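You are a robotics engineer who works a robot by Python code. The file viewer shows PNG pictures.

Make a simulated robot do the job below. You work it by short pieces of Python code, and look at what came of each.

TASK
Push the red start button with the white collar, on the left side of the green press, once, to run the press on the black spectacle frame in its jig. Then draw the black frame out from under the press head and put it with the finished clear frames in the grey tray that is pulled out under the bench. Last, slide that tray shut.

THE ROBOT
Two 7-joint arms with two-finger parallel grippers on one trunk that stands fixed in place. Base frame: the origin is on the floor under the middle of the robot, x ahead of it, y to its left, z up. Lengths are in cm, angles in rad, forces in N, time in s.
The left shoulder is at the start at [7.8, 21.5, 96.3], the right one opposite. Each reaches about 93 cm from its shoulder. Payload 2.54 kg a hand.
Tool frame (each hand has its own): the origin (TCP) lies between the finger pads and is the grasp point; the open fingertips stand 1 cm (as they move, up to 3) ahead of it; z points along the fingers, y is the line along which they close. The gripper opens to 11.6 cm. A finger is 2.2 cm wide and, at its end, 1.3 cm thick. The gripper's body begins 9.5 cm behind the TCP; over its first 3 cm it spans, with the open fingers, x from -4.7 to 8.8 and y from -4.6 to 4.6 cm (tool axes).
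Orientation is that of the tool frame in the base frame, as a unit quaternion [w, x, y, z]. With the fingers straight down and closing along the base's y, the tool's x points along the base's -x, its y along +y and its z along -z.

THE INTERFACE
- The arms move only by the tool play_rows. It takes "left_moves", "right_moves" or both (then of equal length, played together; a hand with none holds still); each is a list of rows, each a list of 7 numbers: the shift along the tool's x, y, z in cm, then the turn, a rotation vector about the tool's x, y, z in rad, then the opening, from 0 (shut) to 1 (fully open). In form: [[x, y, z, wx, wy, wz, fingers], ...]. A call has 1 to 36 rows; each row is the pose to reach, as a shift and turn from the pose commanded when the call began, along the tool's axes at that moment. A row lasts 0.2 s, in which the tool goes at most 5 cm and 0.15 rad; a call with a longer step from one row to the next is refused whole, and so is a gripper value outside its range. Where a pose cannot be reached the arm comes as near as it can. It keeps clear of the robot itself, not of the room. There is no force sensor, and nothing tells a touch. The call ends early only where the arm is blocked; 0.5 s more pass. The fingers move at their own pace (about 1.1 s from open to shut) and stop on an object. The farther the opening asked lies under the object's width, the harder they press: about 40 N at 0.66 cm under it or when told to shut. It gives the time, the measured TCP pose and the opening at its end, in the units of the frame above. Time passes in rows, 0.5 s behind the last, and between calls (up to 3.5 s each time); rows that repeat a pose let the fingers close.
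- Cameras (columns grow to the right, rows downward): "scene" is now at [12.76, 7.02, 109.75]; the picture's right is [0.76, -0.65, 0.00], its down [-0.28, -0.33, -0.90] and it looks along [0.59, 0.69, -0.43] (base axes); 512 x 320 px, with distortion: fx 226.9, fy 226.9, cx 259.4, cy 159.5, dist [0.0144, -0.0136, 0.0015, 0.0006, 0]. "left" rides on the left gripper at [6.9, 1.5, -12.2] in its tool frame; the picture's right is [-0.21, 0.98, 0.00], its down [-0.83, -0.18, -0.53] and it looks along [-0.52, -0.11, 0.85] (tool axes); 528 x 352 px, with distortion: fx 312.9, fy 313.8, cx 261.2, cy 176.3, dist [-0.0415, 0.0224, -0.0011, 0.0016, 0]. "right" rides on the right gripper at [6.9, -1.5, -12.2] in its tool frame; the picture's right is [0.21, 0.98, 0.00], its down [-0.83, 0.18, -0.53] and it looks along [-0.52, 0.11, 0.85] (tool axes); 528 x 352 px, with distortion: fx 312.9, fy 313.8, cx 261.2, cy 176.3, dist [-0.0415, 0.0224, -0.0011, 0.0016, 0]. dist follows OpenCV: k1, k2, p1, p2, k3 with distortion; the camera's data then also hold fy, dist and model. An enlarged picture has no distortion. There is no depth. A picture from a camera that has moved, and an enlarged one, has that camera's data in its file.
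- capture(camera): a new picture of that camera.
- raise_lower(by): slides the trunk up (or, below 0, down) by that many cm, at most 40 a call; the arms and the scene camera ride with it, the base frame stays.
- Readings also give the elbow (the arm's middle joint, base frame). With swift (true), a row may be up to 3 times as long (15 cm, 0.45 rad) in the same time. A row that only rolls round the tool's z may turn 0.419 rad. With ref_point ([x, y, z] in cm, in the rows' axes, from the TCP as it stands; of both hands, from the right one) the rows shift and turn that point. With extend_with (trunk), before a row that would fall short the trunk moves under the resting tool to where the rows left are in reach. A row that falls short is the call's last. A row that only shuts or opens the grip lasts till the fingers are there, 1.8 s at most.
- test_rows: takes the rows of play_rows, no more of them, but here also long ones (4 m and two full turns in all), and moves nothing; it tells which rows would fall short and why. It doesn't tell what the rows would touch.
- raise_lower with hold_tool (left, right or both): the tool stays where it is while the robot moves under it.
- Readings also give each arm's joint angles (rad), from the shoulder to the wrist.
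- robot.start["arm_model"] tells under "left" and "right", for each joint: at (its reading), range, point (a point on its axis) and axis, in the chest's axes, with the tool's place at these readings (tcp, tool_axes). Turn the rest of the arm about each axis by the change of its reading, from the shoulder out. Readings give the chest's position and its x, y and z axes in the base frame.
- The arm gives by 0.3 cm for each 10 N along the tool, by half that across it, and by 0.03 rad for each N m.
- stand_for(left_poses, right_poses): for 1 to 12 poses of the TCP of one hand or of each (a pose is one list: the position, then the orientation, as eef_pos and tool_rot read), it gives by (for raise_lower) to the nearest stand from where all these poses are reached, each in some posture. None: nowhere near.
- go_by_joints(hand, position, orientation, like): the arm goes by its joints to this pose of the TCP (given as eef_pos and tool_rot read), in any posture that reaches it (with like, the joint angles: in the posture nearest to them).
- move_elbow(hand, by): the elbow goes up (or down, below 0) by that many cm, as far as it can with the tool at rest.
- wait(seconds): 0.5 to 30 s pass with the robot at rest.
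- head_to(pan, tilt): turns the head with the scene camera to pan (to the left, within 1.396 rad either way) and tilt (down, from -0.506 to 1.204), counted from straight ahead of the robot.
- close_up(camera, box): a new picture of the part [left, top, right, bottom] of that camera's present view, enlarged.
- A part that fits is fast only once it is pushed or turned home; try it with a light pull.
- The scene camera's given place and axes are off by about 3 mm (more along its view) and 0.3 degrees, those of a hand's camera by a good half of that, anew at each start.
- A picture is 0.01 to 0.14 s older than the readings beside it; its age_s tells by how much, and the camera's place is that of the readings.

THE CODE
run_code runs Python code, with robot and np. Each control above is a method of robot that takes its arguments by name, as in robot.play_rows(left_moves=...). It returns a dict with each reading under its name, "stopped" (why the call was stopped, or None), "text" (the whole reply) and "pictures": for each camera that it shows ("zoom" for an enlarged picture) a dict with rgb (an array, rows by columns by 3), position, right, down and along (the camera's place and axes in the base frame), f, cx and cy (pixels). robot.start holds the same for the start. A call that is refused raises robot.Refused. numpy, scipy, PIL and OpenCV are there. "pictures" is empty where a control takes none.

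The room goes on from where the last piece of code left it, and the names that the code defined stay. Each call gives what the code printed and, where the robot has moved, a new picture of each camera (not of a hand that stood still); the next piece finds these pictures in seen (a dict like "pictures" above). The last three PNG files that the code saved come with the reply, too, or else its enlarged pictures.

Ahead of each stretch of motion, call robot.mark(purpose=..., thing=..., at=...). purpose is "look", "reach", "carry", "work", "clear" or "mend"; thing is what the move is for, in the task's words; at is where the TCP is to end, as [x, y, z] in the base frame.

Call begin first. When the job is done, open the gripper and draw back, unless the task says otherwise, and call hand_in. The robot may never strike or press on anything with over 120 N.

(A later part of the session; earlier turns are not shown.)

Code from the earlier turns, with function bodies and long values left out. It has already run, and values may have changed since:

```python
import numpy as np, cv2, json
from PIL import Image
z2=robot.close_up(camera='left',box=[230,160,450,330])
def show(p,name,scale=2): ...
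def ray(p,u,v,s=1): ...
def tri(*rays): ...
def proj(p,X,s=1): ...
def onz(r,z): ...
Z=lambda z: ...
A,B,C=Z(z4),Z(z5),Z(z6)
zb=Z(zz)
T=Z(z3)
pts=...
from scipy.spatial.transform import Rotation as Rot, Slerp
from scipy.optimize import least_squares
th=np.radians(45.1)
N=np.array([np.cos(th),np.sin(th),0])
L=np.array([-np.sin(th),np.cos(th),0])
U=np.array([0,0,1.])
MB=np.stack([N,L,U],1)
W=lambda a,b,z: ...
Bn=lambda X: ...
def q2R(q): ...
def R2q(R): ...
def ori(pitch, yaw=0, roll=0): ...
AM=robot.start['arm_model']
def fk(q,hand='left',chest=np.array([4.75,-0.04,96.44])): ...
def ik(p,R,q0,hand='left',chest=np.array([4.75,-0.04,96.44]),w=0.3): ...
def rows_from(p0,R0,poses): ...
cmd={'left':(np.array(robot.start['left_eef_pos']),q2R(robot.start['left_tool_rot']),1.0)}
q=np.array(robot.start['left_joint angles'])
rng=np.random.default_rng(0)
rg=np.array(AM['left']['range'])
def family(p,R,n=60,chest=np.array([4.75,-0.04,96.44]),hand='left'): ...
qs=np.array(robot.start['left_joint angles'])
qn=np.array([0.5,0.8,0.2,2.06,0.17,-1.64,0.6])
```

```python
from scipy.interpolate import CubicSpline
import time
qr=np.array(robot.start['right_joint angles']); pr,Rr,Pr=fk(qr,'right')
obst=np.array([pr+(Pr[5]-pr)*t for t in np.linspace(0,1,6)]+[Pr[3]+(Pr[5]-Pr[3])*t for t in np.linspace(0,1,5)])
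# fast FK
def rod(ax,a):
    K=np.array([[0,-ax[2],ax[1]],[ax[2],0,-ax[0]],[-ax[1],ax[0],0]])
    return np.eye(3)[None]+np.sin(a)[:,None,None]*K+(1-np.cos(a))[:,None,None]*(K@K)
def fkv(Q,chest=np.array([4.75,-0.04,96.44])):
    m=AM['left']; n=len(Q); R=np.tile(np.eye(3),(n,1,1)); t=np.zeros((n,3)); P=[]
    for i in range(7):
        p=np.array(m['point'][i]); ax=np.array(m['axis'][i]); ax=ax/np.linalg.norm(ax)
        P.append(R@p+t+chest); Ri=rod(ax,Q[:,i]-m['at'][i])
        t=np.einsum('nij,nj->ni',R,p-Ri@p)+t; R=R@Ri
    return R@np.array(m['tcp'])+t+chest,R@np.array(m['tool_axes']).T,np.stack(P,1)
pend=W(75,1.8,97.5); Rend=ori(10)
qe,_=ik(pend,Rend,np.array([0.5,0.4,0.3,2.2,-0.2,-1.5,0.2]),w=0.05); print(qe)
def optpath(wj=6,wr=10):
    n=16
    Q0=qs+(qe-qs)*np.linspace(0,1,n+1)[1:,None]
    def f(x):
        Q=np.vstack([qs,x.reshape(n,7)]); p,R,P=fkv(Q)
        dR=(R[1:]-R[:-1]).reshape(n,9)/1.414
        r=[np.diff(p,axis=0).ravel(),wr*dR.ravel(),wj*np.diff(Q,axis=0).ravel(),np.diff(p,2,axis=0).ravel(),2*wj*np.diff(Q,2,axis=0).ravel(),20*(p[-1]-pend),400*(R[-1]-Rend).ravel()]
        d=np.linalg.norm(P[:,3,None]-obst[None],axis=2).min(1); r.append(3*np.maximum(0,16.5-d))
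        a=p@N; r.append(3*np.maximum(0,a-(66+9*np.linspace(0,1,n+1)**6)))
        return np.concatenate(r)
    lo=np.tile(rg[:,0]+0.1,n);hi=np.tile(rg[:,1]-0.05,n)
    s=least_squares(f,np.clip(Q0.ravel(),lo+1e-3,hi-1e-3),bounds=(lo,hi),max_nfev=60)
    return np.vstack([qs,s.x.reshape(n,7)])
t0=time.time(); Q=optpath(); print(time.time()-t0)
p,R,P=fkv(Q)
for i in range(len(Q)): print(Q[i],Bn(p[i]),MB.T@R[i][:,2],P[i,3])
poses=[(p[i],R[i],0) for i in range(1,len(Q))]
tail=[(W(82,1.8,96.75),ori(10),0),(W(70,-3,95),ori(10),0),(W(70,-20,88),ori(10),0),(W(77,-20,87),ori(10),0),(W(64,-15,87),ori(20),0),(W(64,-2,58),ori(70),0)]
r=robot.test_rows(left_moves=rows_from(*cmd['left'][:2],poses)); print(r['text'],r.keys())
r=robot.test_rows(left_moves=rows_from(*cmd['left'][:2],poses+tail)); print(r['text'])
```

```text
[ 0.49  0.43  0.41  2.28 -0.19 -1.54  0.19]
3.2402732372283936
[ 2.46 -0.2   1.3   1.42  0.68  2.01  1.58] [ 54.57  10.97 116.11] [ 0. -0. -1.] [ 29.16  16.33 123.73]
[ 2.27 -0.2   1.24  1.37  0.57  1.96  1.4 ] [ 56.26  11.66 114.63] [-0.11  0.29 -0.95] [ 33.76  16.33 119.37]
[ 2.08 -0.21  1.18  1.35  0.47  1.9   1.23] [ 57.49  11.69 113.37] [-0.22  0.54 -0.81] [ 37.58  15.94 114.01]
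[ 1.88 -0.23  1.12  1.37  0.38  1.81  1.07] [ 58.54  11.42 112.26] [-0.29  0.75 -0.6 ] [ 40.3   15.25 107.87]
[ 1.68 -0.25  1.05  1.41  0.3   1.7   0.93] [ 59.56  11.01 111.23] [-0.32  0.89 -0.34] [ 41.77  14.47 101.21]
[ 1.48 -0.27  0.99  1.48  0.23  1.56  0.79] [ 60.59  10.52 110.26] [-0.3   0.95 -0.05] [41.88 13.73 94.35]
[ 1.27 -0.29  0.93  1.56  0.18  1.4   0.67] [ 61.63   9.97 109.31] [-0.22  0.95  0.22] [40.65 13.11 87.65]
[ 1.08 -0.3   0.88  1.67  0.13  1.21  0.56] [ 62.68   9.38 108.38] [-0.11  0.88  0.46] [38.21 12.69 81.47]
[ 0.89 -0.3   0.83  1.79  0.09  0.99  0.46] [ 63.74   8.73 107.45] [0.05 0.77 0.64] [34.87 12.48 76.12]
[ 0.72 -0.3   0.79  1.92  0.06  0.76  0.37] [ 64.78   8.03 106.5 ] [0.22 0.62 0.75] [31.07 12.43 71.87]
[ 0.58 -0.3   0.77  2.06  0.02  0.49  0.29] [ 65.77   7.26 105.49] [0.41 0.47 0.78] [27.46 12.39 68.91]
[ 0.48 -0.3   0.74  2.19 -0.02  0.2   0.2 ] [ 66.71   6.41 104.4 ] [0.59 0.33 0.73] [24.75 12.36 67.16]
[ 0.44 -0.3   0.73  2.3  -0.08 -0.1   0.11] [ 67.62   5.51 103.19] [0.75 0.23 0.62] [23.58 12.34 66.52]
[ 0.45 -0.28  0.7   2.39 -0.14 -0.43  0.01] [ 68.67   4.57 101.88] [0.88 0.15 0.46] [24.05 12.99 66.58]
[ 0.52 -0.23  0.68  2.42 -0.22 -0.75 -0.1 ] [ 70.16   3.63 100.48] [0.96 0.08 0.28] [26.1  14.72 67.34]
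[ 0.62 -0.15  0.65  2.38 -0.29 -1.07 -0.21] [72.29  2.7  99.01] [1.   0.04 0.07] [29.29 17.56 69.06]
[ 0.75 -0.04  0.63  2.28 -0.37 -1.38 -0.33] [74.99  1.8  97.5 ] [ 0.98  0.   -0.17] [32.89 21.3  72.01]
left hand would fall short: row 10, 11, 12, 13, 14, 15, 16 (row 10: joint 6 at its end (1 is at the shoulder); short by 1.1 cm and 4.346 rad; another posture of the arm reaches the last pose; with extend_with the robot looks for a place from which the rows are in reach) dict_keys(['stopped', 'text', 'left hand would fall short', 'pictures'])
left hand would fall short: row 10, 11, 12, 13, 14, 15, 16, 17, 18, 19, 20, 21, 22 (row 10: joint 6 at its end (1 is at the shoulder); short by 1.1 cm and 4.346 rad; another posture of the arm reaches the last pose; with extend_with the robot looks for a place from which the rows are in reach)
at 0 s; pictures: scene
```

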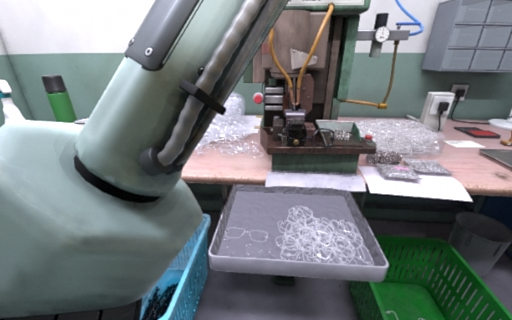

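```python
zz=robot.close_up(camera='scene',box=[284,122,340,152]); A2=Z(zz); show(A2,'a.png')
zz=robot.close_up(camera='left',box=[280,212,334,280]); B2=Z(zz); show(B2,'b.png')
zz=robot.close_up(camera='right',box=[470,230,528,300]); C2=Z(zz); show(C2,'c.png')
```

```text
at 0 s; pictures: a.png, b.png, c.png
```

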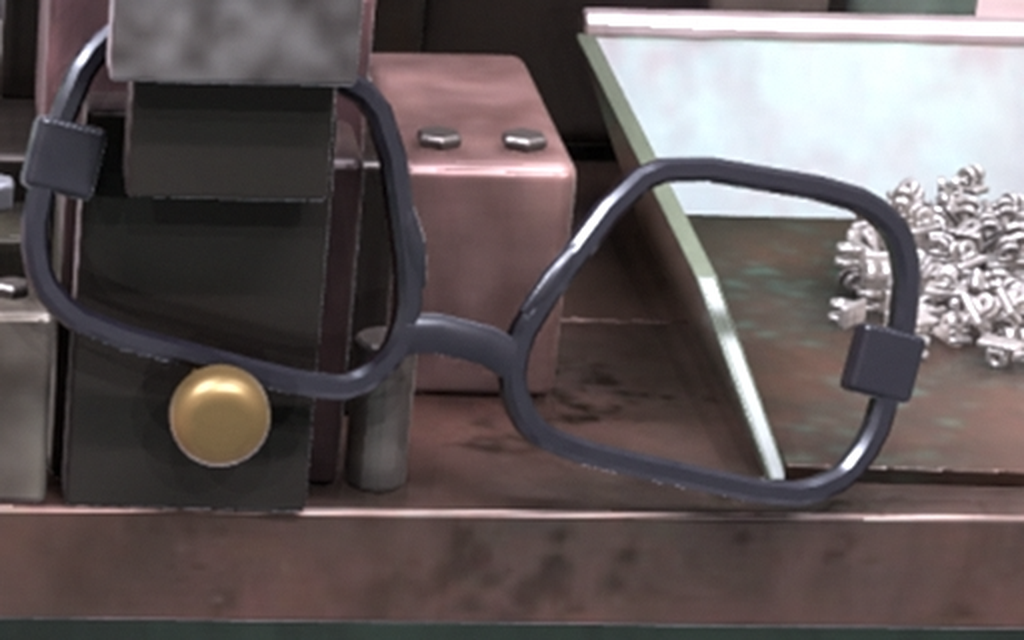

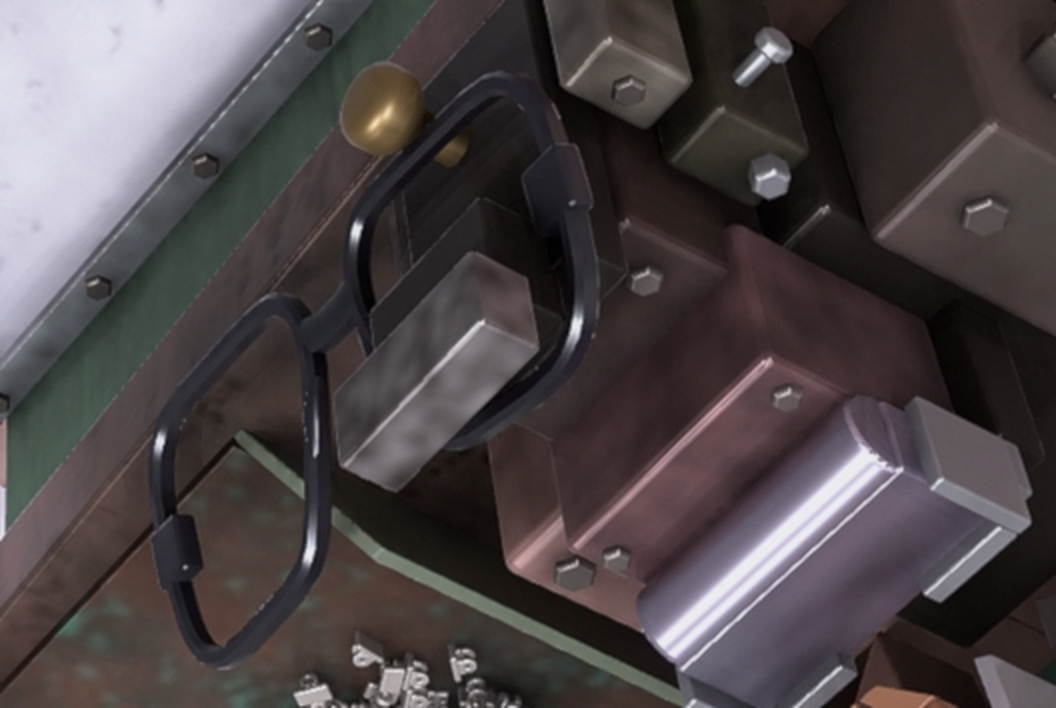

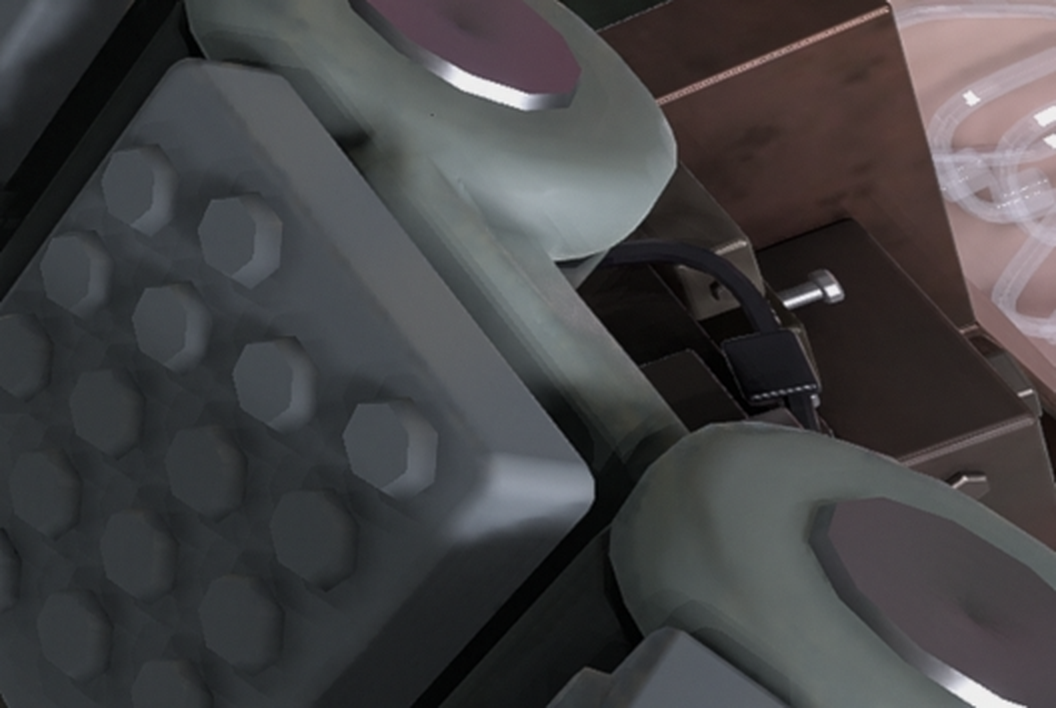

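```python
rA=[(512,365),(522,320),(560,272),(605,215),(645,175),(690,168),(760,178),(840,194),(885,215),(905,260),(903,310),(890,375),(875,430),(845,475),(800,491),(740,487),(660,473),(580,453),(535,432),(515,395),(512,365)]
rB=[(310,330),(300,310),(277,303),(240,335),(200,378),(168,420),(160,470),(168,520),(176,570),(185,610),(205,648),(222,657),(255,630),(295,590),(315,550),(319,480),(317,400),(310,330)]
lA=[(330,80),(170,25),(108,38),(75,85),(50,155),(36,240),(42,285),(75,318),(160,347),(250,370),(330,386),(375,375),(405,335),(411,270),(398,180),(380,110),(350,85)]
lB=[(455,440),(500,418),(555,375),(580,330),(584,270),(568,185),(538,110),(505,83),(470,100),(420,150),(370,205),(355,250),(360,310)]
def onplane(r,pl):
    o,d=Bn(r[0]),Bn(r[1]); # a = a0 + k1*(b+13) + k2*(z-88)
    n=np.array([1,-pl[1],-pl[2]]); c=pl[0]+pl[1]*13-pl[2]*88
    return o+d*(c-n@o)/(n@d)
def segd(p,poly):
    a=poly[:-1];b=poly[1:];t=np.clip(((p-a)*(b-a)).sum(1)/((b-a)**2).sum(1),0,1)
    return np.linalg.norm(a+(b-a)*t[:,None]-p,axis=1).min()
for nm,(ca,cb) in (('right',(rA,rB)),('left',(lA,lB))):
    RA=[ray(A2,*u,2) for u in ca];RB=[ray(B2,*u,2) for u in cb]
    def f(x):
        PA=np.array([onplane(r,x[:3]) for r in RA]);PB=np.array([onplane(r,x[:3]) for r in RB])+np.array([0,x[3],0])
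        return [segd(p,PA) for p in PB]
    s=least_squares(f,[76,-0.1,0.1,0.4]); print(nm,s.x,np.abs(s.fun).max())
    print(np.array([onplane(r,s.x[:3]) for r in RA]))
pts={'blk BL':(ray(A2,126,193,2),ray(B2,482,199,2)),
'lip BL front':(ray(A2,110,78,2),ray(B2,471,252,2)),
'lip TL front':(ray(A,295,230,2),ray(B2,484,321,2)),
'lip TL back':(ray(A,298,219,2),ray(B2,538,346,2)),
'lip TR back':(ray(A,460,221,2),ray(B2,396,491,2)),
'wall tip':(ray(A2,782,478,2),ray(B2,238,437,2)),
'wall knee':(ray(A2,706,280,2),ray(B2,380,553,2)),
'cyl L':(ray(A,243,172,2),ray(B2,872,455,2)),
'table FL':(ray(A,8,580,2),ray(Z(z2),233,39)),
'tips':(ray(C,777,367,2),ray(Z(z2),262,240)),
}
for k,r in pts.items(): X,e=tri(*r); print(k,Bn(X),e)
```

```text
right [76.47 -0.19  0.31  0.63] 0.1987211497375067
[[ 76.42 -14.26  87.03]
 [ 76.64 -14.38  87.7 ]
 [ 76.96 -14.94  88.4 ]
 [ 77.34 -15.6   89.22]
 [ 77.63 -16.2   89.8 ]
 [ 77.79 -16.91  89.88]
 [ 77.94 -18.03  89.7 ]
 [ 78.1  -19.33  89.42]
 [ 78.14 -20.08  89.08]
 [ 78.   -20.45  88.39]
 [ 77.78 -20.48  87.64]
 [ 77.45 -20.34  86.66]
 [ 77.16 -20.16  85.84]
 [ 76.88 -19.72  85.17]
 [ 76.68 -19.01  84.95]
 [ 76.52 -18.04  85.05]
 [ 76.36 -16.73  85.31]
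 [ 76.22 -15.43  85.67]
 [ 76.19 -14.69  86.01]
 [ 76.29 -14.34  86.58]
 [ 76.42 -14.26  87.03]]
left [76.21 -0.18  0.33  0.7 ] 0.2229667712142421
[[ 76.98 -11.14  91.4 ]
 [ 76.81  -8.63  92.26]
 [ 76.58  -7.68  92.1 ]
 [ 76.28  -7.21  91.44]
 [ 75.89  -6.86  90.44]
 [ 75.46  -6.7   89.21]
 [ 75.26  -6.82  88.55]
 [ 75.19  -7.35  88.05]
 [ 75.29  -8.69  87.58]
 [ 75.42 -10.11  87.2 ]
 [ 75.56 -11.37  86.92]
 [ 75.73 -12.07  87.06]
 [ 76.   -12.51  87.63]
 [ 76.32 -12.55  88.59]
 [ 76.7  -12.28  89.91]
 [ 76.98 -11.94  90.94]
 [ 77.02 -11.45  91.32]]
blk BL [74.87 -8.21 90.37] [0.29, 0.29]
lip BL front [74.09 -7.81 92.38] [0.27, 0.27]
lip TL front [74.12 -7.8  93.8 ] [0.28, 0.28]
lip TL back [75.15 -7.88 93.74] [0.24, 0.24]
lip TR back [ 75.14 -11.41  93.77] [0.23, 0.23]
wall tip [ 78.14 -19.23  84.78] [0.26, 0.26]
wall knee [ 80.33 -18.09  87.38] [0.28, 0.28]
cyl L [80.84 -6.96 93.47] [0.41, 0.41]
table FL [75.2  -1.24 84.63] [0.18, 0.18]
tips [82.11 -9.4  95.71] [0.01, 0.01]
at 0 s; pictures: none, as the robot has not moved
```

```python
for roll in (90,-90):
    print('roll',roll,'camera side (bench axes)',MB.T@ori(10,0,roll)[:,0])
    for nm,p,R in (('pre',W(72,1.8,98),ori(10,0,roll)),('btn',W(83,1.8,96.75),ori(10,0,roll)),('preframe',W(68,-20,92),ori(17,10,roll)),('frame',W(76,-18,90),ori(17,10,roll)),('tray',W(66,-1,57),ori(70,0,roll)),('push0',W(55,-8,57),ori(25,0,roll)),('push1',W(75,-8,57),ori(25,0,roll))):
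        F=[s for s in family(p,R,50) if s[5]>0 and s[2]>-0.5 and s[1]<1.2]
        F.sort(key=lambda s:s[2])
        print(nm)
        for s in F[::max(1,len(F)//4)]:
            print('  ',s,'elbow',fk(s)[2][3])
```

```text
roll 90 camera side (bench axes) [ 0.  1. -0.]
pre
   [ 0.72 -0.03  0.58  2.37  2.75  1.46  1.26] elbow [32.19 21.34 71.3 ]
   [ 1.04 -0.39  0.86  2.37  2.66  1.25  0.81] elbow [36.79  9.44 80.91]
   [ 1.05 -0.4   0.87  2.37  2.66  1.25  0.8 ] elbow [36.86  9.19 81.24]
btn
   [0.73 0.16 0.6  2.02 2.86 1.26 1.41] elbow [31.83 28.24 71.88]
   [0.73 0.16 0.6  2.02 2.86 1.26 1.41] elbow [31.83 28.24 71.88]
   [ 1.62 -0.4   1.49  2.02  2.76  0.87  0.25] elbow [40.73  9.71 98.2 ]
   [ 1.74 -0.4   1.6   2.02  2.79  0.83  0.11] elbow [ 40.31   9.63 101.8 ]
preframe
   [ 0.72  0.15 -0.28  1.95  2.3   1.81  2.18] elbow [31.97 26.23 71.55]
   [ 0.67 -0.4   0.12  1.95  1.92  1.32  1.89] elbow [29.36  7.99 72.35]
   [ 0.67 -0.4   0.12  1.95  1.92  1.32  1.89] elbow [29.36  7.99 72.35]
   [ 0.67 -0.4   0.12  1.95  1.92  1.32  1.89] elbow [29.36  7.99 72.35]
   [ 0.67 -0.4   0.12  1.95  1.92  1.32  1.89] elbow [29.36  7.99 72.35]
frame
   [ 0.72  0.29 -0.21  1.81  2.47  1.67  2.28] elbow [31.39 31.13 72.42]
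   [ 0.69  0.05 -0.    1.81  2.28  1.49  2.1 ] elbow [31.62 23.15 70.82]
   [ 0.78 -0.4   0.39  1.81  1.99  1.09  1.84] elbow [31.98  8.49 74.67]
   [ 0.78 -0.4   0.39  1.81  1.99  1.09  1.84] elbow [31.98  8.49 74.67]
   [ 0.78 -0.4   0.39  1.81  1.99  1.09  1.84] elbow [31.98  8.49 74.67]
   [ 0.78 -0.4   0.39  1.81  1.99  1.09  1.84] elbow [31.98  8.49 74.67]
tray
   [ 0.04  1.15 -0.27  1.93 -2.38  1.4   2.84] elbow [10.22 53.23 81.82]
   [ 1.5  -0.4   2.02  1.93  2.13  0.93  0.6 ] elbow [40.54  9.45 93.36]
   [ 1.85 -0.15  2.42  1.93  2.08  0.56  0.28] elbow [ 41.66  17.61 104.44]
   [1.96 0.   2.57 1.93 2.15 0.39 0.06] elbow [ 40.76  22.68 108.19]
push0
   [-0.4  -0.4   0.14  2.14  2.14  0.69  2.35] elbow [-3.02  8.03 65.9 ]
push1
   [ 0.08  0.72 -0.37  1.73  2.72  1.19  3.  ] elbow [11.65 43.91 69.8 ]
   [ 0.08  0.72 -0.37  1.73  2.72  1.19  3.  ] elbow [11.65 43.91 69.8 ]
   [ 0.01  0.5  -0.13  1.73  2.62  1.09  2.78] elbow [10.02 38.02 65.63]
   [0.01 0.17 0.16 1.73 2.53 0.9  2.43] elbow [10.23 27.56 62.01]
   [ 0.3  -0.4   0.78  1.73  2.64  0.53  1.58] elbow [18.79  9.08 65.56]
roll -90 camera side (bench axes) [-0. -1. -0.]
pre
   [ 0.56  0.26  0.45  2.37  2.86  1.58 -1.56] elbow [27.1  31.23 68.89]
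   [ 0.56  0.26  0.45  2.37  2.86  1.58 -1.56] elbow [27.1  31.23 68.89]
   [ 0.56  0.26  0.45  2.37  2.86  1.58 -1.56] elbow [27.1  31.23 68.89]
   [ 0.56  0.26  0.45  2.37  2.86  1.58 -1.56] elbow [27.1  31.23 68.89]
   [ 0.69  0.01  0.55  2.37  2.77  1.48 -1.83] elbow [31.41 22.97 70.61]
btn
   [ 0.73  0.16  0.6   2.02  2.86  1.26 -1.73] elbow [31.84 28.21 71.89]
   [ 0.73  0.16  0.6   2.02  2.86  1.26 -1.73] elbow [31.84 28.21 71.89]
   [ 0.73  0.16  0.6   2.02  2.86  1.26 -1.73] elbow [31.84 28.21 71.89]
   [ 0.73  0.16  0.6   2.02  2.86  1.26 -1.73] elbow [31.84 28.21 71.89]
   [ 1.65 -0.4   1.52  2.02  2.77  0.86 -2.93] elbow [40.64  9.66 99.2 ]
preframe
   [ 0.66 -0.18 -0.05  1.95  2.06  1.53 -1.16] elbow [30.48 15.24 70.48]
   [ 0.67 -0.4   0.12  1.95  1.92  1.32 -1.25] elbow [29.35  7.99 72.34]
   [ 0.67 -0.4   0.12  1.95  1.92  1.32 -1.25] elbow [29.35  7.99 72.34]
frame
   [ 0.76  0.44 -0.35  1.81  2.61  1.75 -0.74] elbow [31.23 35.64 74.61]
   [ 0.7   0.2  -0.13  1.81  2.39  1.6  -0.94] elbow [31.47 28.12 71.5 ]
   [ 0.7   0.15 -0.09  1.81  2.36  1.57 -0.98] elbow [31.51 26.48 71.16]
   [ 0.69 -0.    0.04  1.81  2.24  1.45 -1.08] elbow [31.65 21.5  70.79]
   [ 0.69 -0.02  0.05  1.81  2.23  1.43 -1.09] elbow [31.67 20.79 70.82]
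   [ 0.78 -0.4   0.39  1.81  1.99  1.09 -1.31] elbow [31.97  8.49 74.66]
   [ 0.78 -0.4   0.39  1.81  1.99  1.09 -1.31] elbow [31.97  8.49 74.66]
tray
   [-0.04  0.85  0.01  1.93 -2.57  1.6  -0.56] elbow [ 8.88 47.68 73.2 ]
   [ 0.29 -0.07  0.65  1.93  2.86  1.76 -1.54] elbow [19.21 20.1  63.34]
   [ 1.5  -0.4   2.02  1.93  2.13  0.93 -2.54] elbow [40.54  9.45 93.36]
   [ 1.84 -0.15  2.42  1.93  2.08  0.56 -2.86] elbow [ 41.68  17.5  104.33]
push0
   [-0.31  0.4  -0.37  2.14  2.29  1.38 -0.22] elbow [-0.38 34.54 64.95]
   [-0.4  -0.4   0.13  2.14  2.14  0.7  -0.79] elbow [-3.09  8.22 65.84]
   [-0.4  -0.4   0.14  2.14  2.14  0.69 -0.79] elbow [-3.03  8.03 65.9 ]
push1
   [ 0.06  0.67 -0.31  1.73  2.7   1.17 -0.19] elbow [11.18 42.76 68.81]
   [ 0.02  0.55 -0.18  1.73  2.64  1.11 -0.32] elbow [10.23 39.36 66.4 ]
   [ 0.02  0.12  0.2   1.73  2.52  0.87 -0.76] elbow [10.51 26.   61.79]
   [ 0.3  -0.4   0.78  1.73  2.64  0.53 -1.56] elbow [18.78  9.08 65.55]
   [ 0.3  -0.4   0.78  1.73  2.64  0.53 -1.56] elbow [18.78  9.08 65.55]
at 0 s; pictures: none, as the robot has not moved
```

```python
def rows_from(p0,R0,poses):
    out=[];prev=np.zeros(3)
    for p,R,g in poses:
        v=Rot.from_matrix(R0.T@R).as_rotvec(); n=np.linalg.norm(v)
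        if n>1e-6:
            c=[v,v*(n-2*np.pi)/n]; v=min(c,key=lambda u:np.linalg.norm(u-prev))
        prev=v
        out.append([float(x) for x in np.r_[R0.T@(p-p0),v,g]])
    return out
def optpath(pend,Rend,qe,wj=6,wr=10,n=16,clear=17,j2=0.1):
    Q0=qs+(qe-qs)*np.linspace(0,1,n+1)[1:,None]
    def f(x):
        Q=np.vstack([qs,x.reshape(n,7)]); p,R,P=fkv(Q)
        dR=(R[1:]-R[:-1]).reshape(n,9)/1.414
        r=[np.diff(p,axis=0).ravel(),wr*dR.ravel(),wj*np.diff(Q,axis=0).ravel(),np.diff(p,2,axis=0).ravel(),2*wj*np.diff(Q,2,axis=0).ravel(),20*(p[-1]-pend),600*(R[-1]-Rend).ravel()]
        d=np.linalg.norm(P[:,3,None]-obst[None],axis=2).min(1); r.append(3*np.maximum(0,clear-d))
        a=p@N; r.append(3*np.maximum(0,a-max(74,pend@N)))
        return np.concatenate(r)
    lo=np.tile(rg[:,0]+j2,n);hi=np.tile(rg[:,1]-0.03,n)
    s=least_squares(f,np.clip(Q0.ravel(),lo+1e-3,hi-1e-3),bounds=(lo,hi),max_nfev=80)
    return np.vstack([qs,s.x.reshape(n,7)])
def plen(p,R): return np.linalg.norm(np.diff(p,axis=0),axis=1).sum(),sum(Rot.from_matrix(R[i].T@R[i+1]).magnitude() for i in range(len(R)-1))
res={}
for roll in (90,-90,0):
  for wr,wj in ((10,6),(25,10),(40,10),(25,30)):
    Rend=ori(10,0,roll); pend=W(74,1.8,97.3)
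    qe,_=ik(pend,Rend,np.array([0.5,0.4,0.3,2.2,-0.2,-1.5,0.2-np.radians(roll)]),w=0.05)
    Q=optpath(pend,Rend,qe,wj,wr); p,R,P=fkv(Q); res[roll,wr,wj]=Q
    poses=[(p[i],R[i],0) for i in range(1,len(Q))]
    r=robot.test_rows(left_moves=rows_from(*cmd['left'][:2],poses))
    print(roll,wr,wj,Q[-1],np.array(plen(p,R)),'maxb',(p@L).max().round(1),r['text'][:170])
```

```text
90 10 6 [ 0.52  0.32  0.44  2.31 -0.24 -1.53 -1.48] [29.54  5.56] maxb 11.8 left hand would fall short: row 15, 16 (row 15: joint 5 at its end (1 is at the shoulder); short by 0.6 cm and 0.105 rad; another posture of the arm reaches the last pose
90 25 10 [ 0.43  0.5   0.38  2.31 -0.16 -1.57 -1.28] [37.65  5.23] maxb 15.4 left hand would fall short: row 15, 16 (row 15: joint 2, 5 at its end (1 is at the shoulder); short by 1.1 cm and 0.209 rad; another posture of the arm reaches the last p
90 40 10 [ 0.39  0.61  0.35  2.31 -0.11 -1.59 -1.17] [54.8   4.95] maxb 19.9 left hand would fall short: row 15, 16 (row 15: joint 2, 5 at its end (1 is at the shoulder); short by 0.8 cm and 0.105 rad; another posture of the arm reaches the last p
90 25 30 [ 0.54  0.28  0.46  2.31 -0.25 -1.52 -1.52] [47.81  5.85] maxb 19.6 left hand would fall short: row 14, 15, 16 (row 14: joint 2, 5 at its end (1 is at the shoulder); short by 1.7 cm and 0.314 rad; another posture of the arm reaches the la
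-90 10 6 [ 0.87 -0.22  0.74  2.31 -0.42 -1.31  1.03] [30.39  4.15] maxb 11.4 every row is in reach
-90 25 10 [ 0.93 -0.27  0.79  2.31 -0.43 -1.28  0.96] [39.07  3.97] maxb 16.3 every row is in reach
-90 40 10 [ 0.96 -0.3   0.82  2.31 -0.44 -1.26  0.92] [51.38  3.78] maxb 24.9 every row is in reach
-90 25 30 [ 0.96 -0.3   0.82  2.31 -0.44 -1.26  0.92] [47.96  3.94] maxb 22.6 every row is in reach
0 10 6 [ 0.78 -0.11  0.65  2.31 -0.39 -1.37 -0.4 ] [29.68  4.84] maxb 11.5 every row is in reach
0 25 10 [ 0.82 -0.16  0.7   2.31 -0.41 -1.34 -0.47] [33.09  4.78] maxb 12.8 left hand would fall short: row 14, 15, 16 (row 14: the arm would meet the other arm; short by 2.4 cm and 0.314 rad; another posture of the arm reaches the last pose; wit
0 40 10 [ 0.84 -0.18  0.71  2.31 -0.41 -1.33 -0.49] [35.43  4.74] maxb 13.7 left hand would fall short: row 14, 15, 16 (row 14: the arm would meet the other arm; short by 1.9 cm and 0.192 rad; another posture of the arm reaches the last pose; wit
0 25 30 [ 0.94 -0.29  0.8   2.31 -0.43 -1.27 -0.63] [47.18  4.9 ] maxb 21.5 every row is in reach
at 0 s; pictures: scene
```

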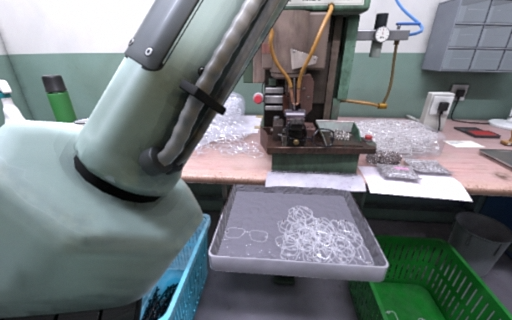

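```python
res={}
Rend=ori(15,-5,-90); pend=W(73,2.5,98.5)
qe,_=ik(pend,Rend,np.array([0.6,0.3,0.4,2.2,-0.2,-1.5,1.5]),w=0.05); print(qe)
btn=(W(83,1.9,97.3),Rend,0)
tailA=[btn,(pend,Rend,0),(pend,ori(15,-5,0),0),(pend,ori(15,-5,70),0)]
tailB=[btn,(pend,Rend,0),(W(67,-20,93),ori(17,10,-80),0),(W(77,-18,90),ori(17,10,-80),0),(W(66,-15,90),ori(20,0,-90),0),(W(64,-8,75),ori(45,0,-90),0),(W(66,-2,56),ori(70,0,-90),0),(W(60,-5,66),ori(55,0,-90),0),(W(53,-8,57),ori(30,0,-90),0),(W(80,-8,57),ori(25,0,-90),0)]
for wr,wj in ((10,6),(18,8),(25,10),(40,10),(25,30)):
    Q=optpath(pend,Rend,qe,wj,wr); p,R,P=fkv(Q); res[wr,wj]=Q
    poses=[(p[i],R[i],0) for i in range(1,len(Q))]
    print(wr,wj,Q[-1],np.array(plen(p,R)),'maxb',(p@L).max().round(1))
    for t in ([],tailA,tailB):
        try: print('    ',robot.test_rows(left_moves=rows_from(*cmd['left'][:2],poses+t))['text'][:200])
        except robot.Refused as e: print('    refused',e)
```

```text
[ 0.65  0.31  0.52  2.32 -0.13 -1.71  1.49]
10 6 [ 0.96 -0.11  0.74  2.32 -0.38 -1.57  0.98] [28.93  4.25] maxb 11.5
     every row is in reach
     every row is in reach
     left hand would fall short: row 24, 25, 26 (row 24: the arm would meet the robot's body; short by 7.8 cm and 0.314 rad; another posture of the arm reaches the last pose; with extend_with the robot loo
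18 8 [ 1.02 -0.18  0.79  2.32 -0.42 -1.53  0.89] [33.51  4.14] maxb 12.6
     every row is in reach
     every row is in reach
     left hand would fall short: row 24, 25, 26 (row 24: the arm would meet the robot's body; short by 7.8 cm and 0.314 rad; another posture of the arm reaches the last pose; with extend_with the robot loo
25 10 [ 1.09 -0.24  0.85  2.32 -0.45 -1.49  0.8 ] [40.67  4.04] maxb 18.4
     every row is in reach
     every row is in reach
     left hand would fall short: row 24, 25, 26 (row 24: the arm would meet the robot's body; short by 7.8 cm and 0.314 rad; another posture of the arm reaches the last pose; with extend_with the robot loo
40 10 [ 1.16 -0.3   0.91  2.32 -0.48 -1.45  0.72] [51.19  3.86] maxb 25.3
     every row is in reach
     every row is in reach
     left hand would fall short: row 24, 25, 26 (row 24: the arm would meet the robot's body; short by 7.6 cm and 0.314 rad; another posture of the arm reaches the last pose; with extend_with the robot loo
25 30 [ 1.16 -0.3   0.91  2.32 -0.48 -1.45  0.72] [49.59  4.  ] maxb 24.4
     every row is in reach
     every row is in reach
     left hand would fall short: row 24, 25, 26 (row 24: the arm would meet the robot's body; short by 7.8 cm and 0.314 rad; another posture of the arm reaches the last pose; with extend_with the robot loo
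at 0 s; pictures: scene
```

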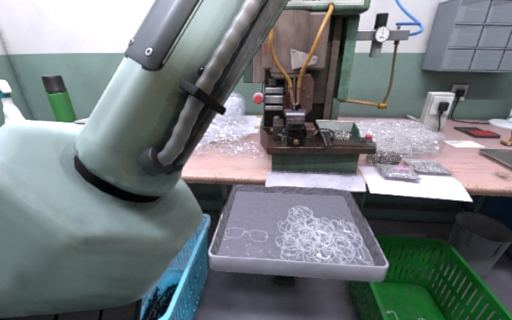

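```python
Q=res[10,6]
cs=CubicSpline(np.linspace(0,1,len(Q)),Q,bc_type='natural')
tt=np.linspace(0,1,400); p,R,P=fkv(cs(tt))
off=cmd['left'][0]-p[0]
ds=np.r_[0,np.cumsum([max(Rot.from_matrix(R[i].T@R[i+1]).magnitude()/0.15,np.linalg.norm(p[i+1]-p[i])/5) for i in range(399)])]
print(ds[-1])
n=34
wts=np.ones(n); wts[:2]=[0.45,0.8]; wts[-3:]=[0.85,0.6,0.3]
u=np.cumsum(wts)/wts.sum()*ds[-1]
ti=np.interp(u,ds,tt); p,R,P=fkv(cs(ti))
poses=[(p[i]+off*(1-ti[i]),R[i],float(np.clip(1-(i+1)/14,0,1))) for i in range(n)]
poses[-1]=(pend,Rend,0.0)
rows=rows_from(*cmd['left'][:2],poses)
rv=np.vstack([np.zeros(7),rows]); print(np.linalg.norm(np.diff(rv[:,3:6],axis=0),axis=1).max(),np.linalg.norm(np.diff(rv[:,:3],axis=0),axis=1).max())
print(robot.test_rows(left_moves=rows)['text'])
print(robot.test_rows(left_moves=rows_from(*cmd['left'][:2],poses[1::2]+tailA))['text'])
def report(r):
    global last
    last=r
    p=np.array(r['left_eef_pos']);R=q2R(r['left_tool_rot'])
    print('t',r['time_s'],'stopped',r['stopped'],'tcp(bench)',Bn(p),'err',Bn(p-cmd['left'][0]),'rot err',Rot.from_matrix(cmd['left'][1].T@R).as_rotvec().round(3).tolist(),'w',r['left_gripper_width'])
    print('q',r['left_joint angles'],'elbow',r['left_elbow'],'chest',r.get('chest position'))
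def play(poses,**kw):
    rows=rows_from(*cmd['left'][:2],poses)
    r=robot.play_rows(left_moves=rows,**kw)
    cmd['left']=poses[-1]; report(r); 
    if r['stopped'] or 'short' in r['text']: print(r['text'])
    return r
robot.mark(purpose='reach',thing='red start button',at=[float(x) for x in pend])
try: r=play(poses)
except robot.Refused as e: print('refused',e)
```

```text
28.34281813350209
0.20859089533302436 1.124592914162468
every row is in reach
every row is in reach
t 7.3 stopped None tcp(bench) [72.98  2.47 98.41] err [-0.02 -0.03 -0.09] rot err [0.002, 0.001, -0.002] w 0.0
q [0.906, -0.068, 0.703, 2.325, -0.356, -1.59, 1.045] elbow [36.43, 20.55, 76.09] chest [4.74, 0.06, 96.44]
at 7 s; pictures: scene, left
```

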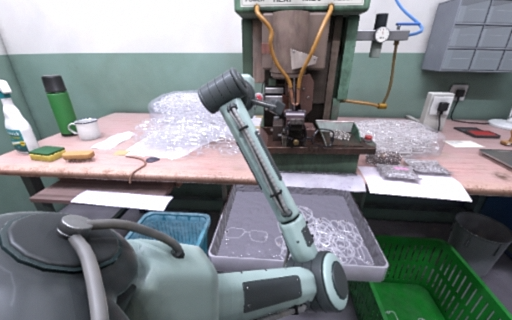

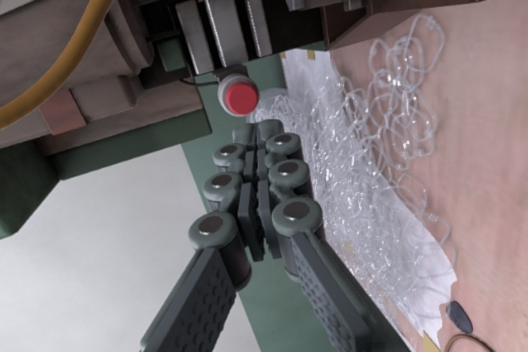

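```python
zz=robot.close_up(camera='left',box=[190,60,330,180]); H1=Z(zz); show(H1,'a.png')
zz=robot.close_up(camera='scene',box=[225,70,305,125]); S1=Z(zz); show(S1,'b.png')
print({k:v for k,v in H1.items() if k!='rgb'})
print('button predicted',proj(H1,W(84.52,1.8,96.75),2))
p0,R0,_=cmd['left']
for dz in (0,1,2,3):
    print(dz,[proj(H1,p0+R0@np.array([x,0,dz]),2) for x in (1.1,0)])
```

```text
{'position': array([ 44.93,  40.08, 100.24]), 'right': array([-0.33,  0.  , -0.94]), 'down': array([-0.89,  0.33,  0.31]), 'along': array([ 0.31,  0.94, -0.11]), 'f': 919.6, 'cx': 267.9, 'cy': 343.1, 'age_s': 0.044}
button predicted [453.55 219.79]
0 [array([514.89, 502.83]), array([545.77, 626.64])]
1 [array([516.42, 445.92]), array([545.53, 565.  ])]
2 [array([517.79, 395.22]), array([545.31, 509.86])]
3 [array([519.02, 349.78]), array([545.12, 460.23])]
at 7 s; pictures: a.png, b.png
```

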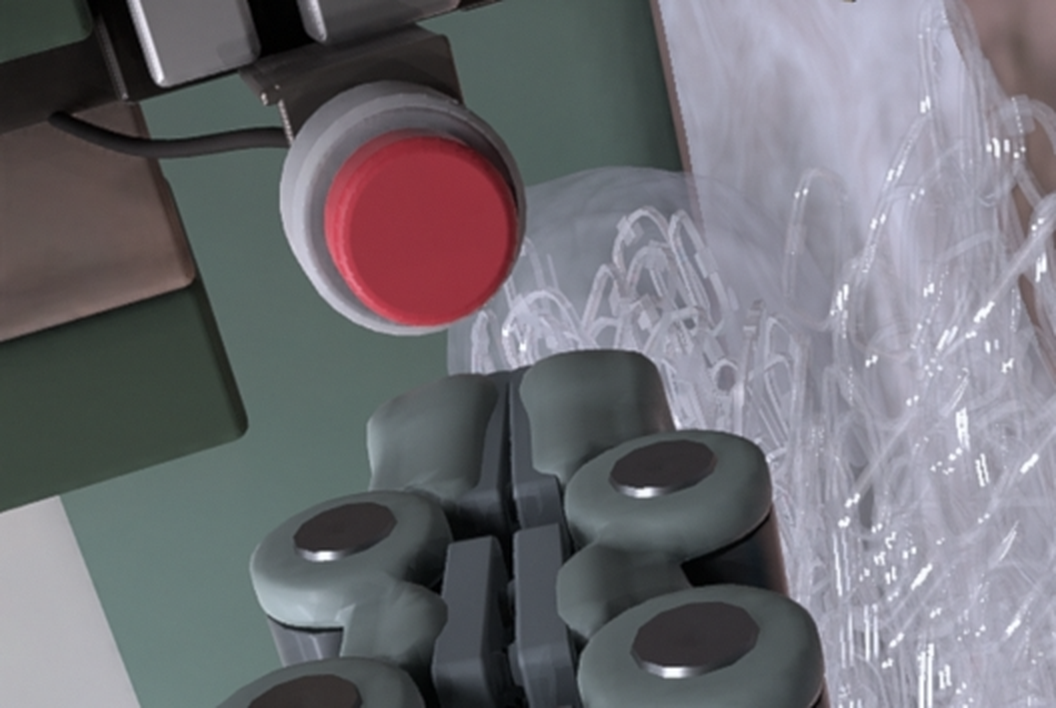

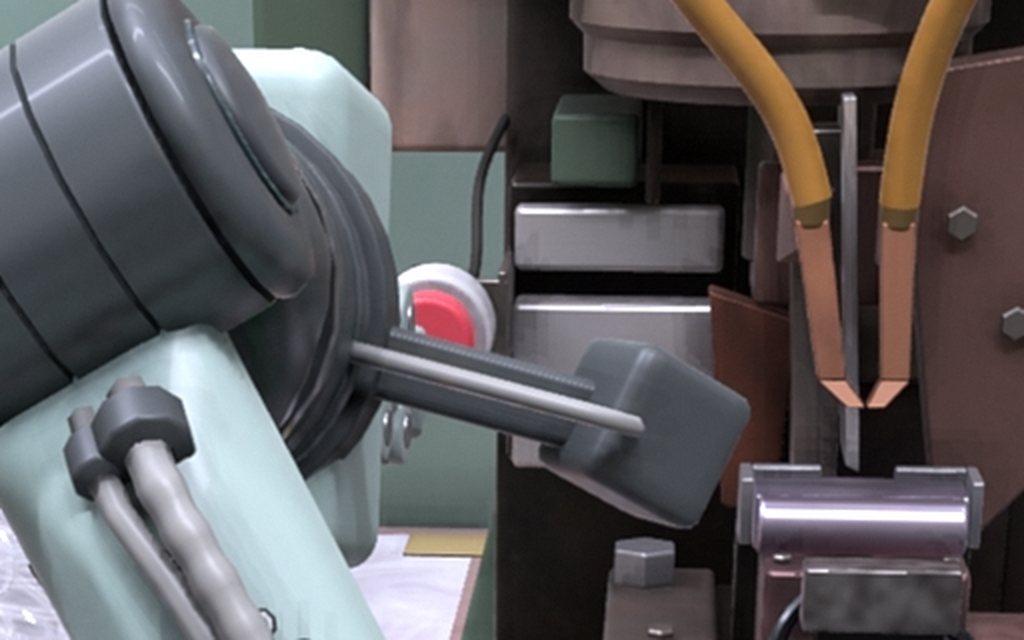

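```python
X,e=tri(ray(H1,428,231,2),ray(zb,409,259,2)); print(Bn(X),e)
X,e=tri(ray(H1,428,231,2),ray(zb,409,259,2),ray(C,292,301,2)); print(Bn(X),e)
# fit the cap as a cylinder along the bench normal to its outlines
out_zb=[(349,275),(360,235),(385,203),(420,189),(445,192)]; face_zb=[(455,205),(467,235),(462,275),(440,308),(405,330),(375,328),(355,305)]
base_zb=[(485,207),(512,235),(525,270),(517,310),(490,342),(455,359),(430,358)]
face_H=[(516,230),(505,183),(470,148),(428,137),(385,150),(352,185),(340,232),(352,280),(385,315),(428,325),(470,312),(503,278)]
def circ_res(cam,pp,c,r):
    o=[]
    for u in pp:
        P_=onplane(ray(cam,*u,2),[c[0],0,0]); o.append(np.hypot(P_[1]-c[1],P_[2]-c[2])-r)
    return o
s=least_squares(lambda x:circ_res(zb,out_zb[:4]+face_zb,x[:3],x[3])+circ_res(H1,face_H,x[:3],x[3])+circ_res(zb,base_zb,[x[4],x[1],x[2]],x[3]+0.05),[84.5,1.8,96.8,1.2,85.8]); print(s.x,np.abs(s.fun).max())
```

```text
[84.24  1.75 97.18] [0.04, 0.04]
[84.34  1.83 96.95] [0.19, 0.22, 0.38]
[84.2   1.75 97.2   1.17 85.31] 0.1001070009156726
at 7 s; pictures: none, as the robot has not moved
```

```python
def slerp(R0,R1,t): return R0@Rot.from_rotvec(Rot.from_matrix(R0.T@R1).as_rotvec()*t).as_matrix()
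def line(a,b,fr):
    return [(a[0]+(b[0]-a[0])*t,slerp(a[1],b[1],t),float(a[2]+(b[2]-a[2])*t)) for t in fr]
Rp=ori(8,-2,-90); TIP=2.65
tcp_for=lambda tip,R,t=TIP: tip-R[:,2]*t
near=(tcp_for(W(83.2,1.75,97.0),Rp),Rp,0.)
push=(tcp_for(W(84.95,1.75,97.0),Rp),Rp,0.)
poses=line(cmd['left'],near,[0.12,0.35,0.62,0.86,1.0])+line(near,push,[0.35,0.62,0.85,1.0])
print(robot.test_rows(left_moves=rows_from(*cmd['left'][:2],poses))['text'])
robot.mark(purpose='work',thing='red start button',at=[float(x) for x in push[0]])
r1=play(poses)
pressed=Z(robot.close_up(camera='left',box=[200,80,320,170]))
back=(W(70.5,1.0,98),Rp,0.)
robot.mark(purpose='clear',thing='red start button',at=[float(x) for x in back[0]])
r2=play(line(push,back,[0.12,0.35,0.62,0.86,1.0]))
fr=[]
for i in range(6):
    z_=robot.close_up(camera='scene',box=[250,70,350,155]); fr.append(Z(z_)['rgb']); print(z_['text'][:60])
    if i<5: w=robot.wait(seconds=0.6); print(w['time_s'])
Image.fromarray(np.vstack([np.hstack(fr[:3]),np.hstack(fr[3:])])).save('b.png'); show(pressed,'a.png')
```

```text
every row is in reach
t 9.3 stopped None tcp(bench) [81.86  1.63 97.32] err [-0.46 -0.21 -0.05] rot err [0.001, -0.002, -0.005] w 0.0
q [0.867, -0.042, 0.759, 2.066, -0.288, -1.197, 1.121] elbow [35.55, 21.2, 74.68] chest [4.72, 0.03, 96.44]
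t 10.8 stopped None tcp(bench) [70.53  0.8  98.09] err [ 0.03 -0.2   0.09] rot err [0.001, -0.002, -0.005] w 0.0
q [0.754, -0.164, 0.618, 2.421, -0.391, -1.401, 1.141] elbow [32.62, 16.92, 72.19] chest [4.87, -0.08, 96.32]
3.77 times; it has an f, cx and cy of its own
11.4
3.77 times; it has an f, cx and cy of its own
12.0
3.77 times; it has an f, cx and cy of its own
12.6
3.77 times; it has an f, cx and cy of its own
13.2
3.77 times; it has an f, cx and cy of its own
13.9
3.77 times; it has an f, cx and cy of its own
at 14 s; pictures: scene, left, b.png, a.png
```

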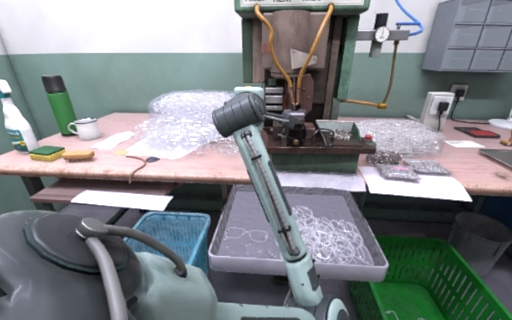

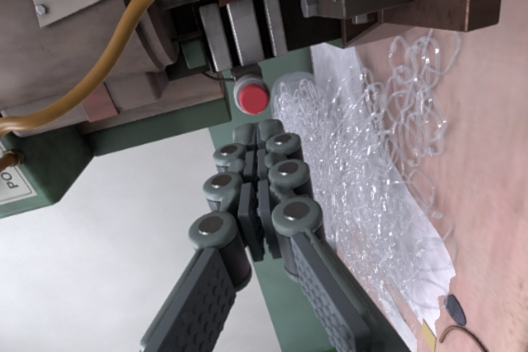

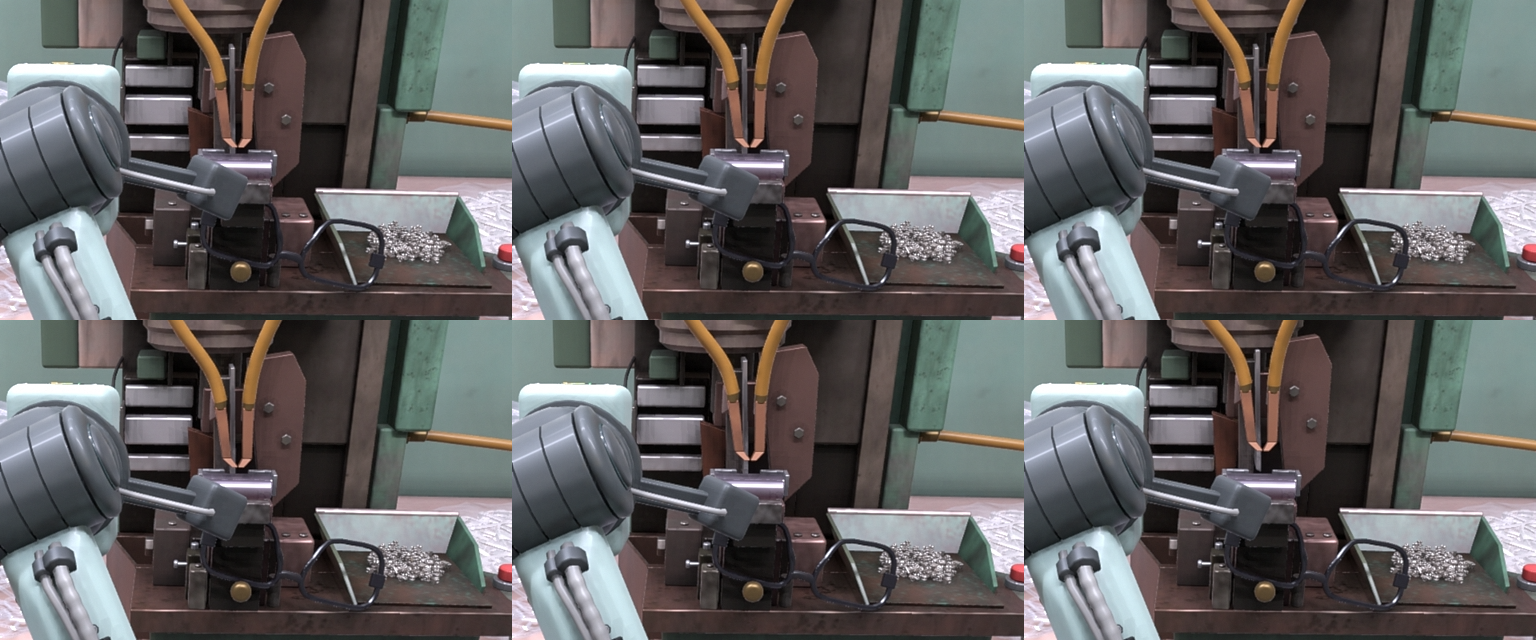

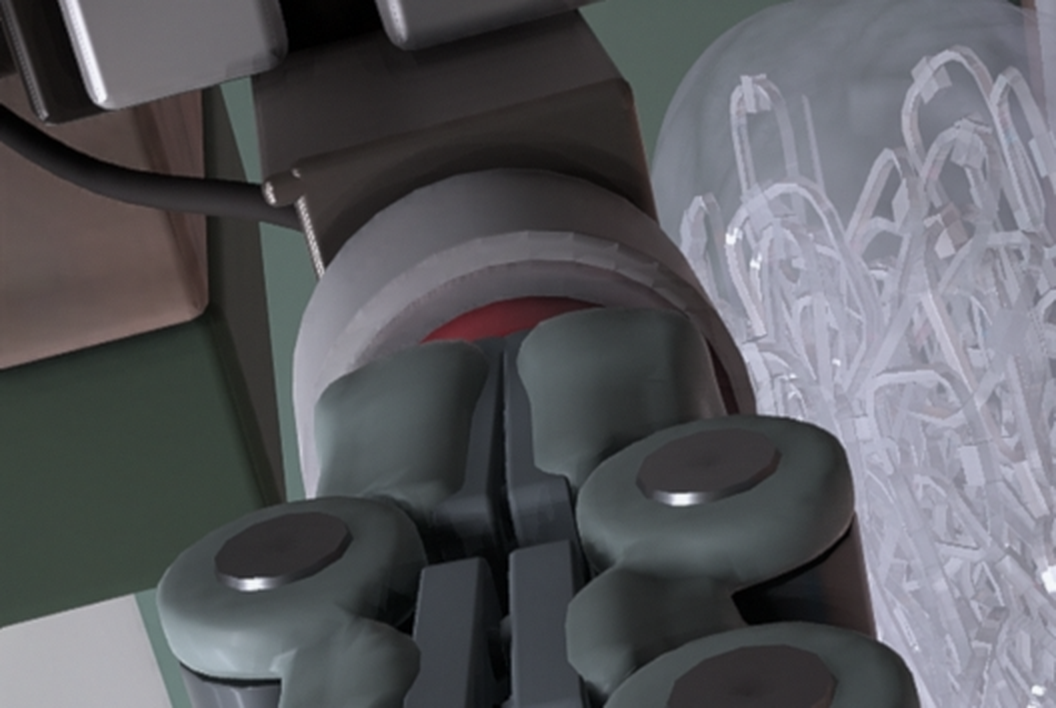

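```python
zz=robot.close_up(camera='scene',box=[240,76,310,126]); C3=Z(zz); show(C3,'a.png')
print('tips predicted',proj(C3,tri(ray(C,777,367,2),ray(Z(z2),262,240))[0],2))
zz=robot.close_up(camera='scene',box=[284,122,340,152]); A3=Z(zz); show(A3,'b.png')
print(A3['position'],A2['position'])
```

```text
tips predicted [775.55 366.03]
[ 12.77   7.01 109.74] [ 12.76   7.02 109.75]
at 14 s; pictures: a.png, b.png
```

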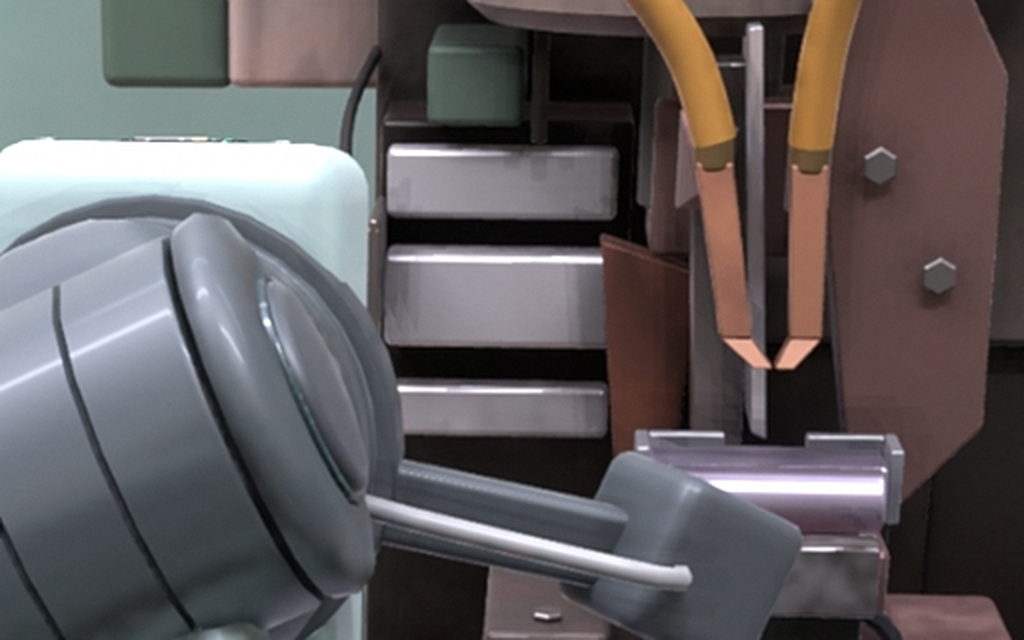

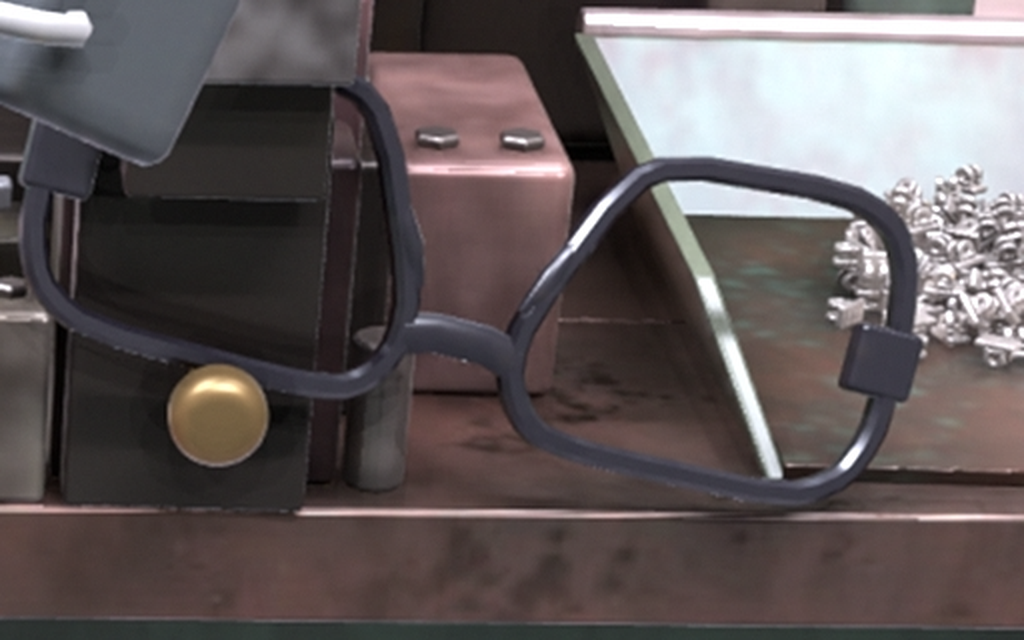

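```python
zf=np.array([1,0.19,-0.31]); zf/=np.linalg.norm(zf)
xf=np.array([0.12,-0.975,-0.185]); xf-=zf*(xf@zf); xf/=np.linalg.norm(xf)
Rg=MB@np.stack([xf,np.cross(zf,xf),zf],1)
rim=W(77.9,-18.0,89.9)
pre=(rim-Rg[:,2]*(1.6+7.0),Rg,0.4); print(Bn(pre[0]))
def ease(n): 
    t=np.arange(1,n+1)/n; return 0.5*(3*t**2-2*t**3)+0.5*(0.5-0.5*np.cos(np.pi*t))
fr=ease(8)
poses=[(p-N*1.8*np.sin(np.pi*t),R,g) for (p,R,g),t in zip(line(cmd['left'],pre,fr),fr)]
t=robot.test_rows(left_moves=rows_from(*cmd['left'][:2],poses))['text']; print(t)
if t.startswith('every'):
    robot.mark(purpose='reach',thing='black spectacle frame',at=[float(x) for x in pre[0]])
    r=play(poses)
    zz=robot.close_up(camera='left',box=[170,50,370,230]); H2=Z(zz); show(H2,'a.png')
    zz=robot.close_up(camera='scene',box=[270,100,346,152]); show(Z(zz),'b.png')
```

```text
[ 69.82 -19.54  92.41]
every row is in reach
t 16.5 stopped None tcp(bench) [ 69.89 -19.94  92.57] err [ 0.07 -0.41  0.16] rot err [0.003, -0.003, -0.003] w 4.88
q [0.696, -0.182, -0.002, 1.904, -1.089, -1.496, 1.785] elbow [31.23, 15.27, 71.16] chest [4.87, -0.07, 96.28]
at 17 s; pictures: scene, left, a.png, b.png
```

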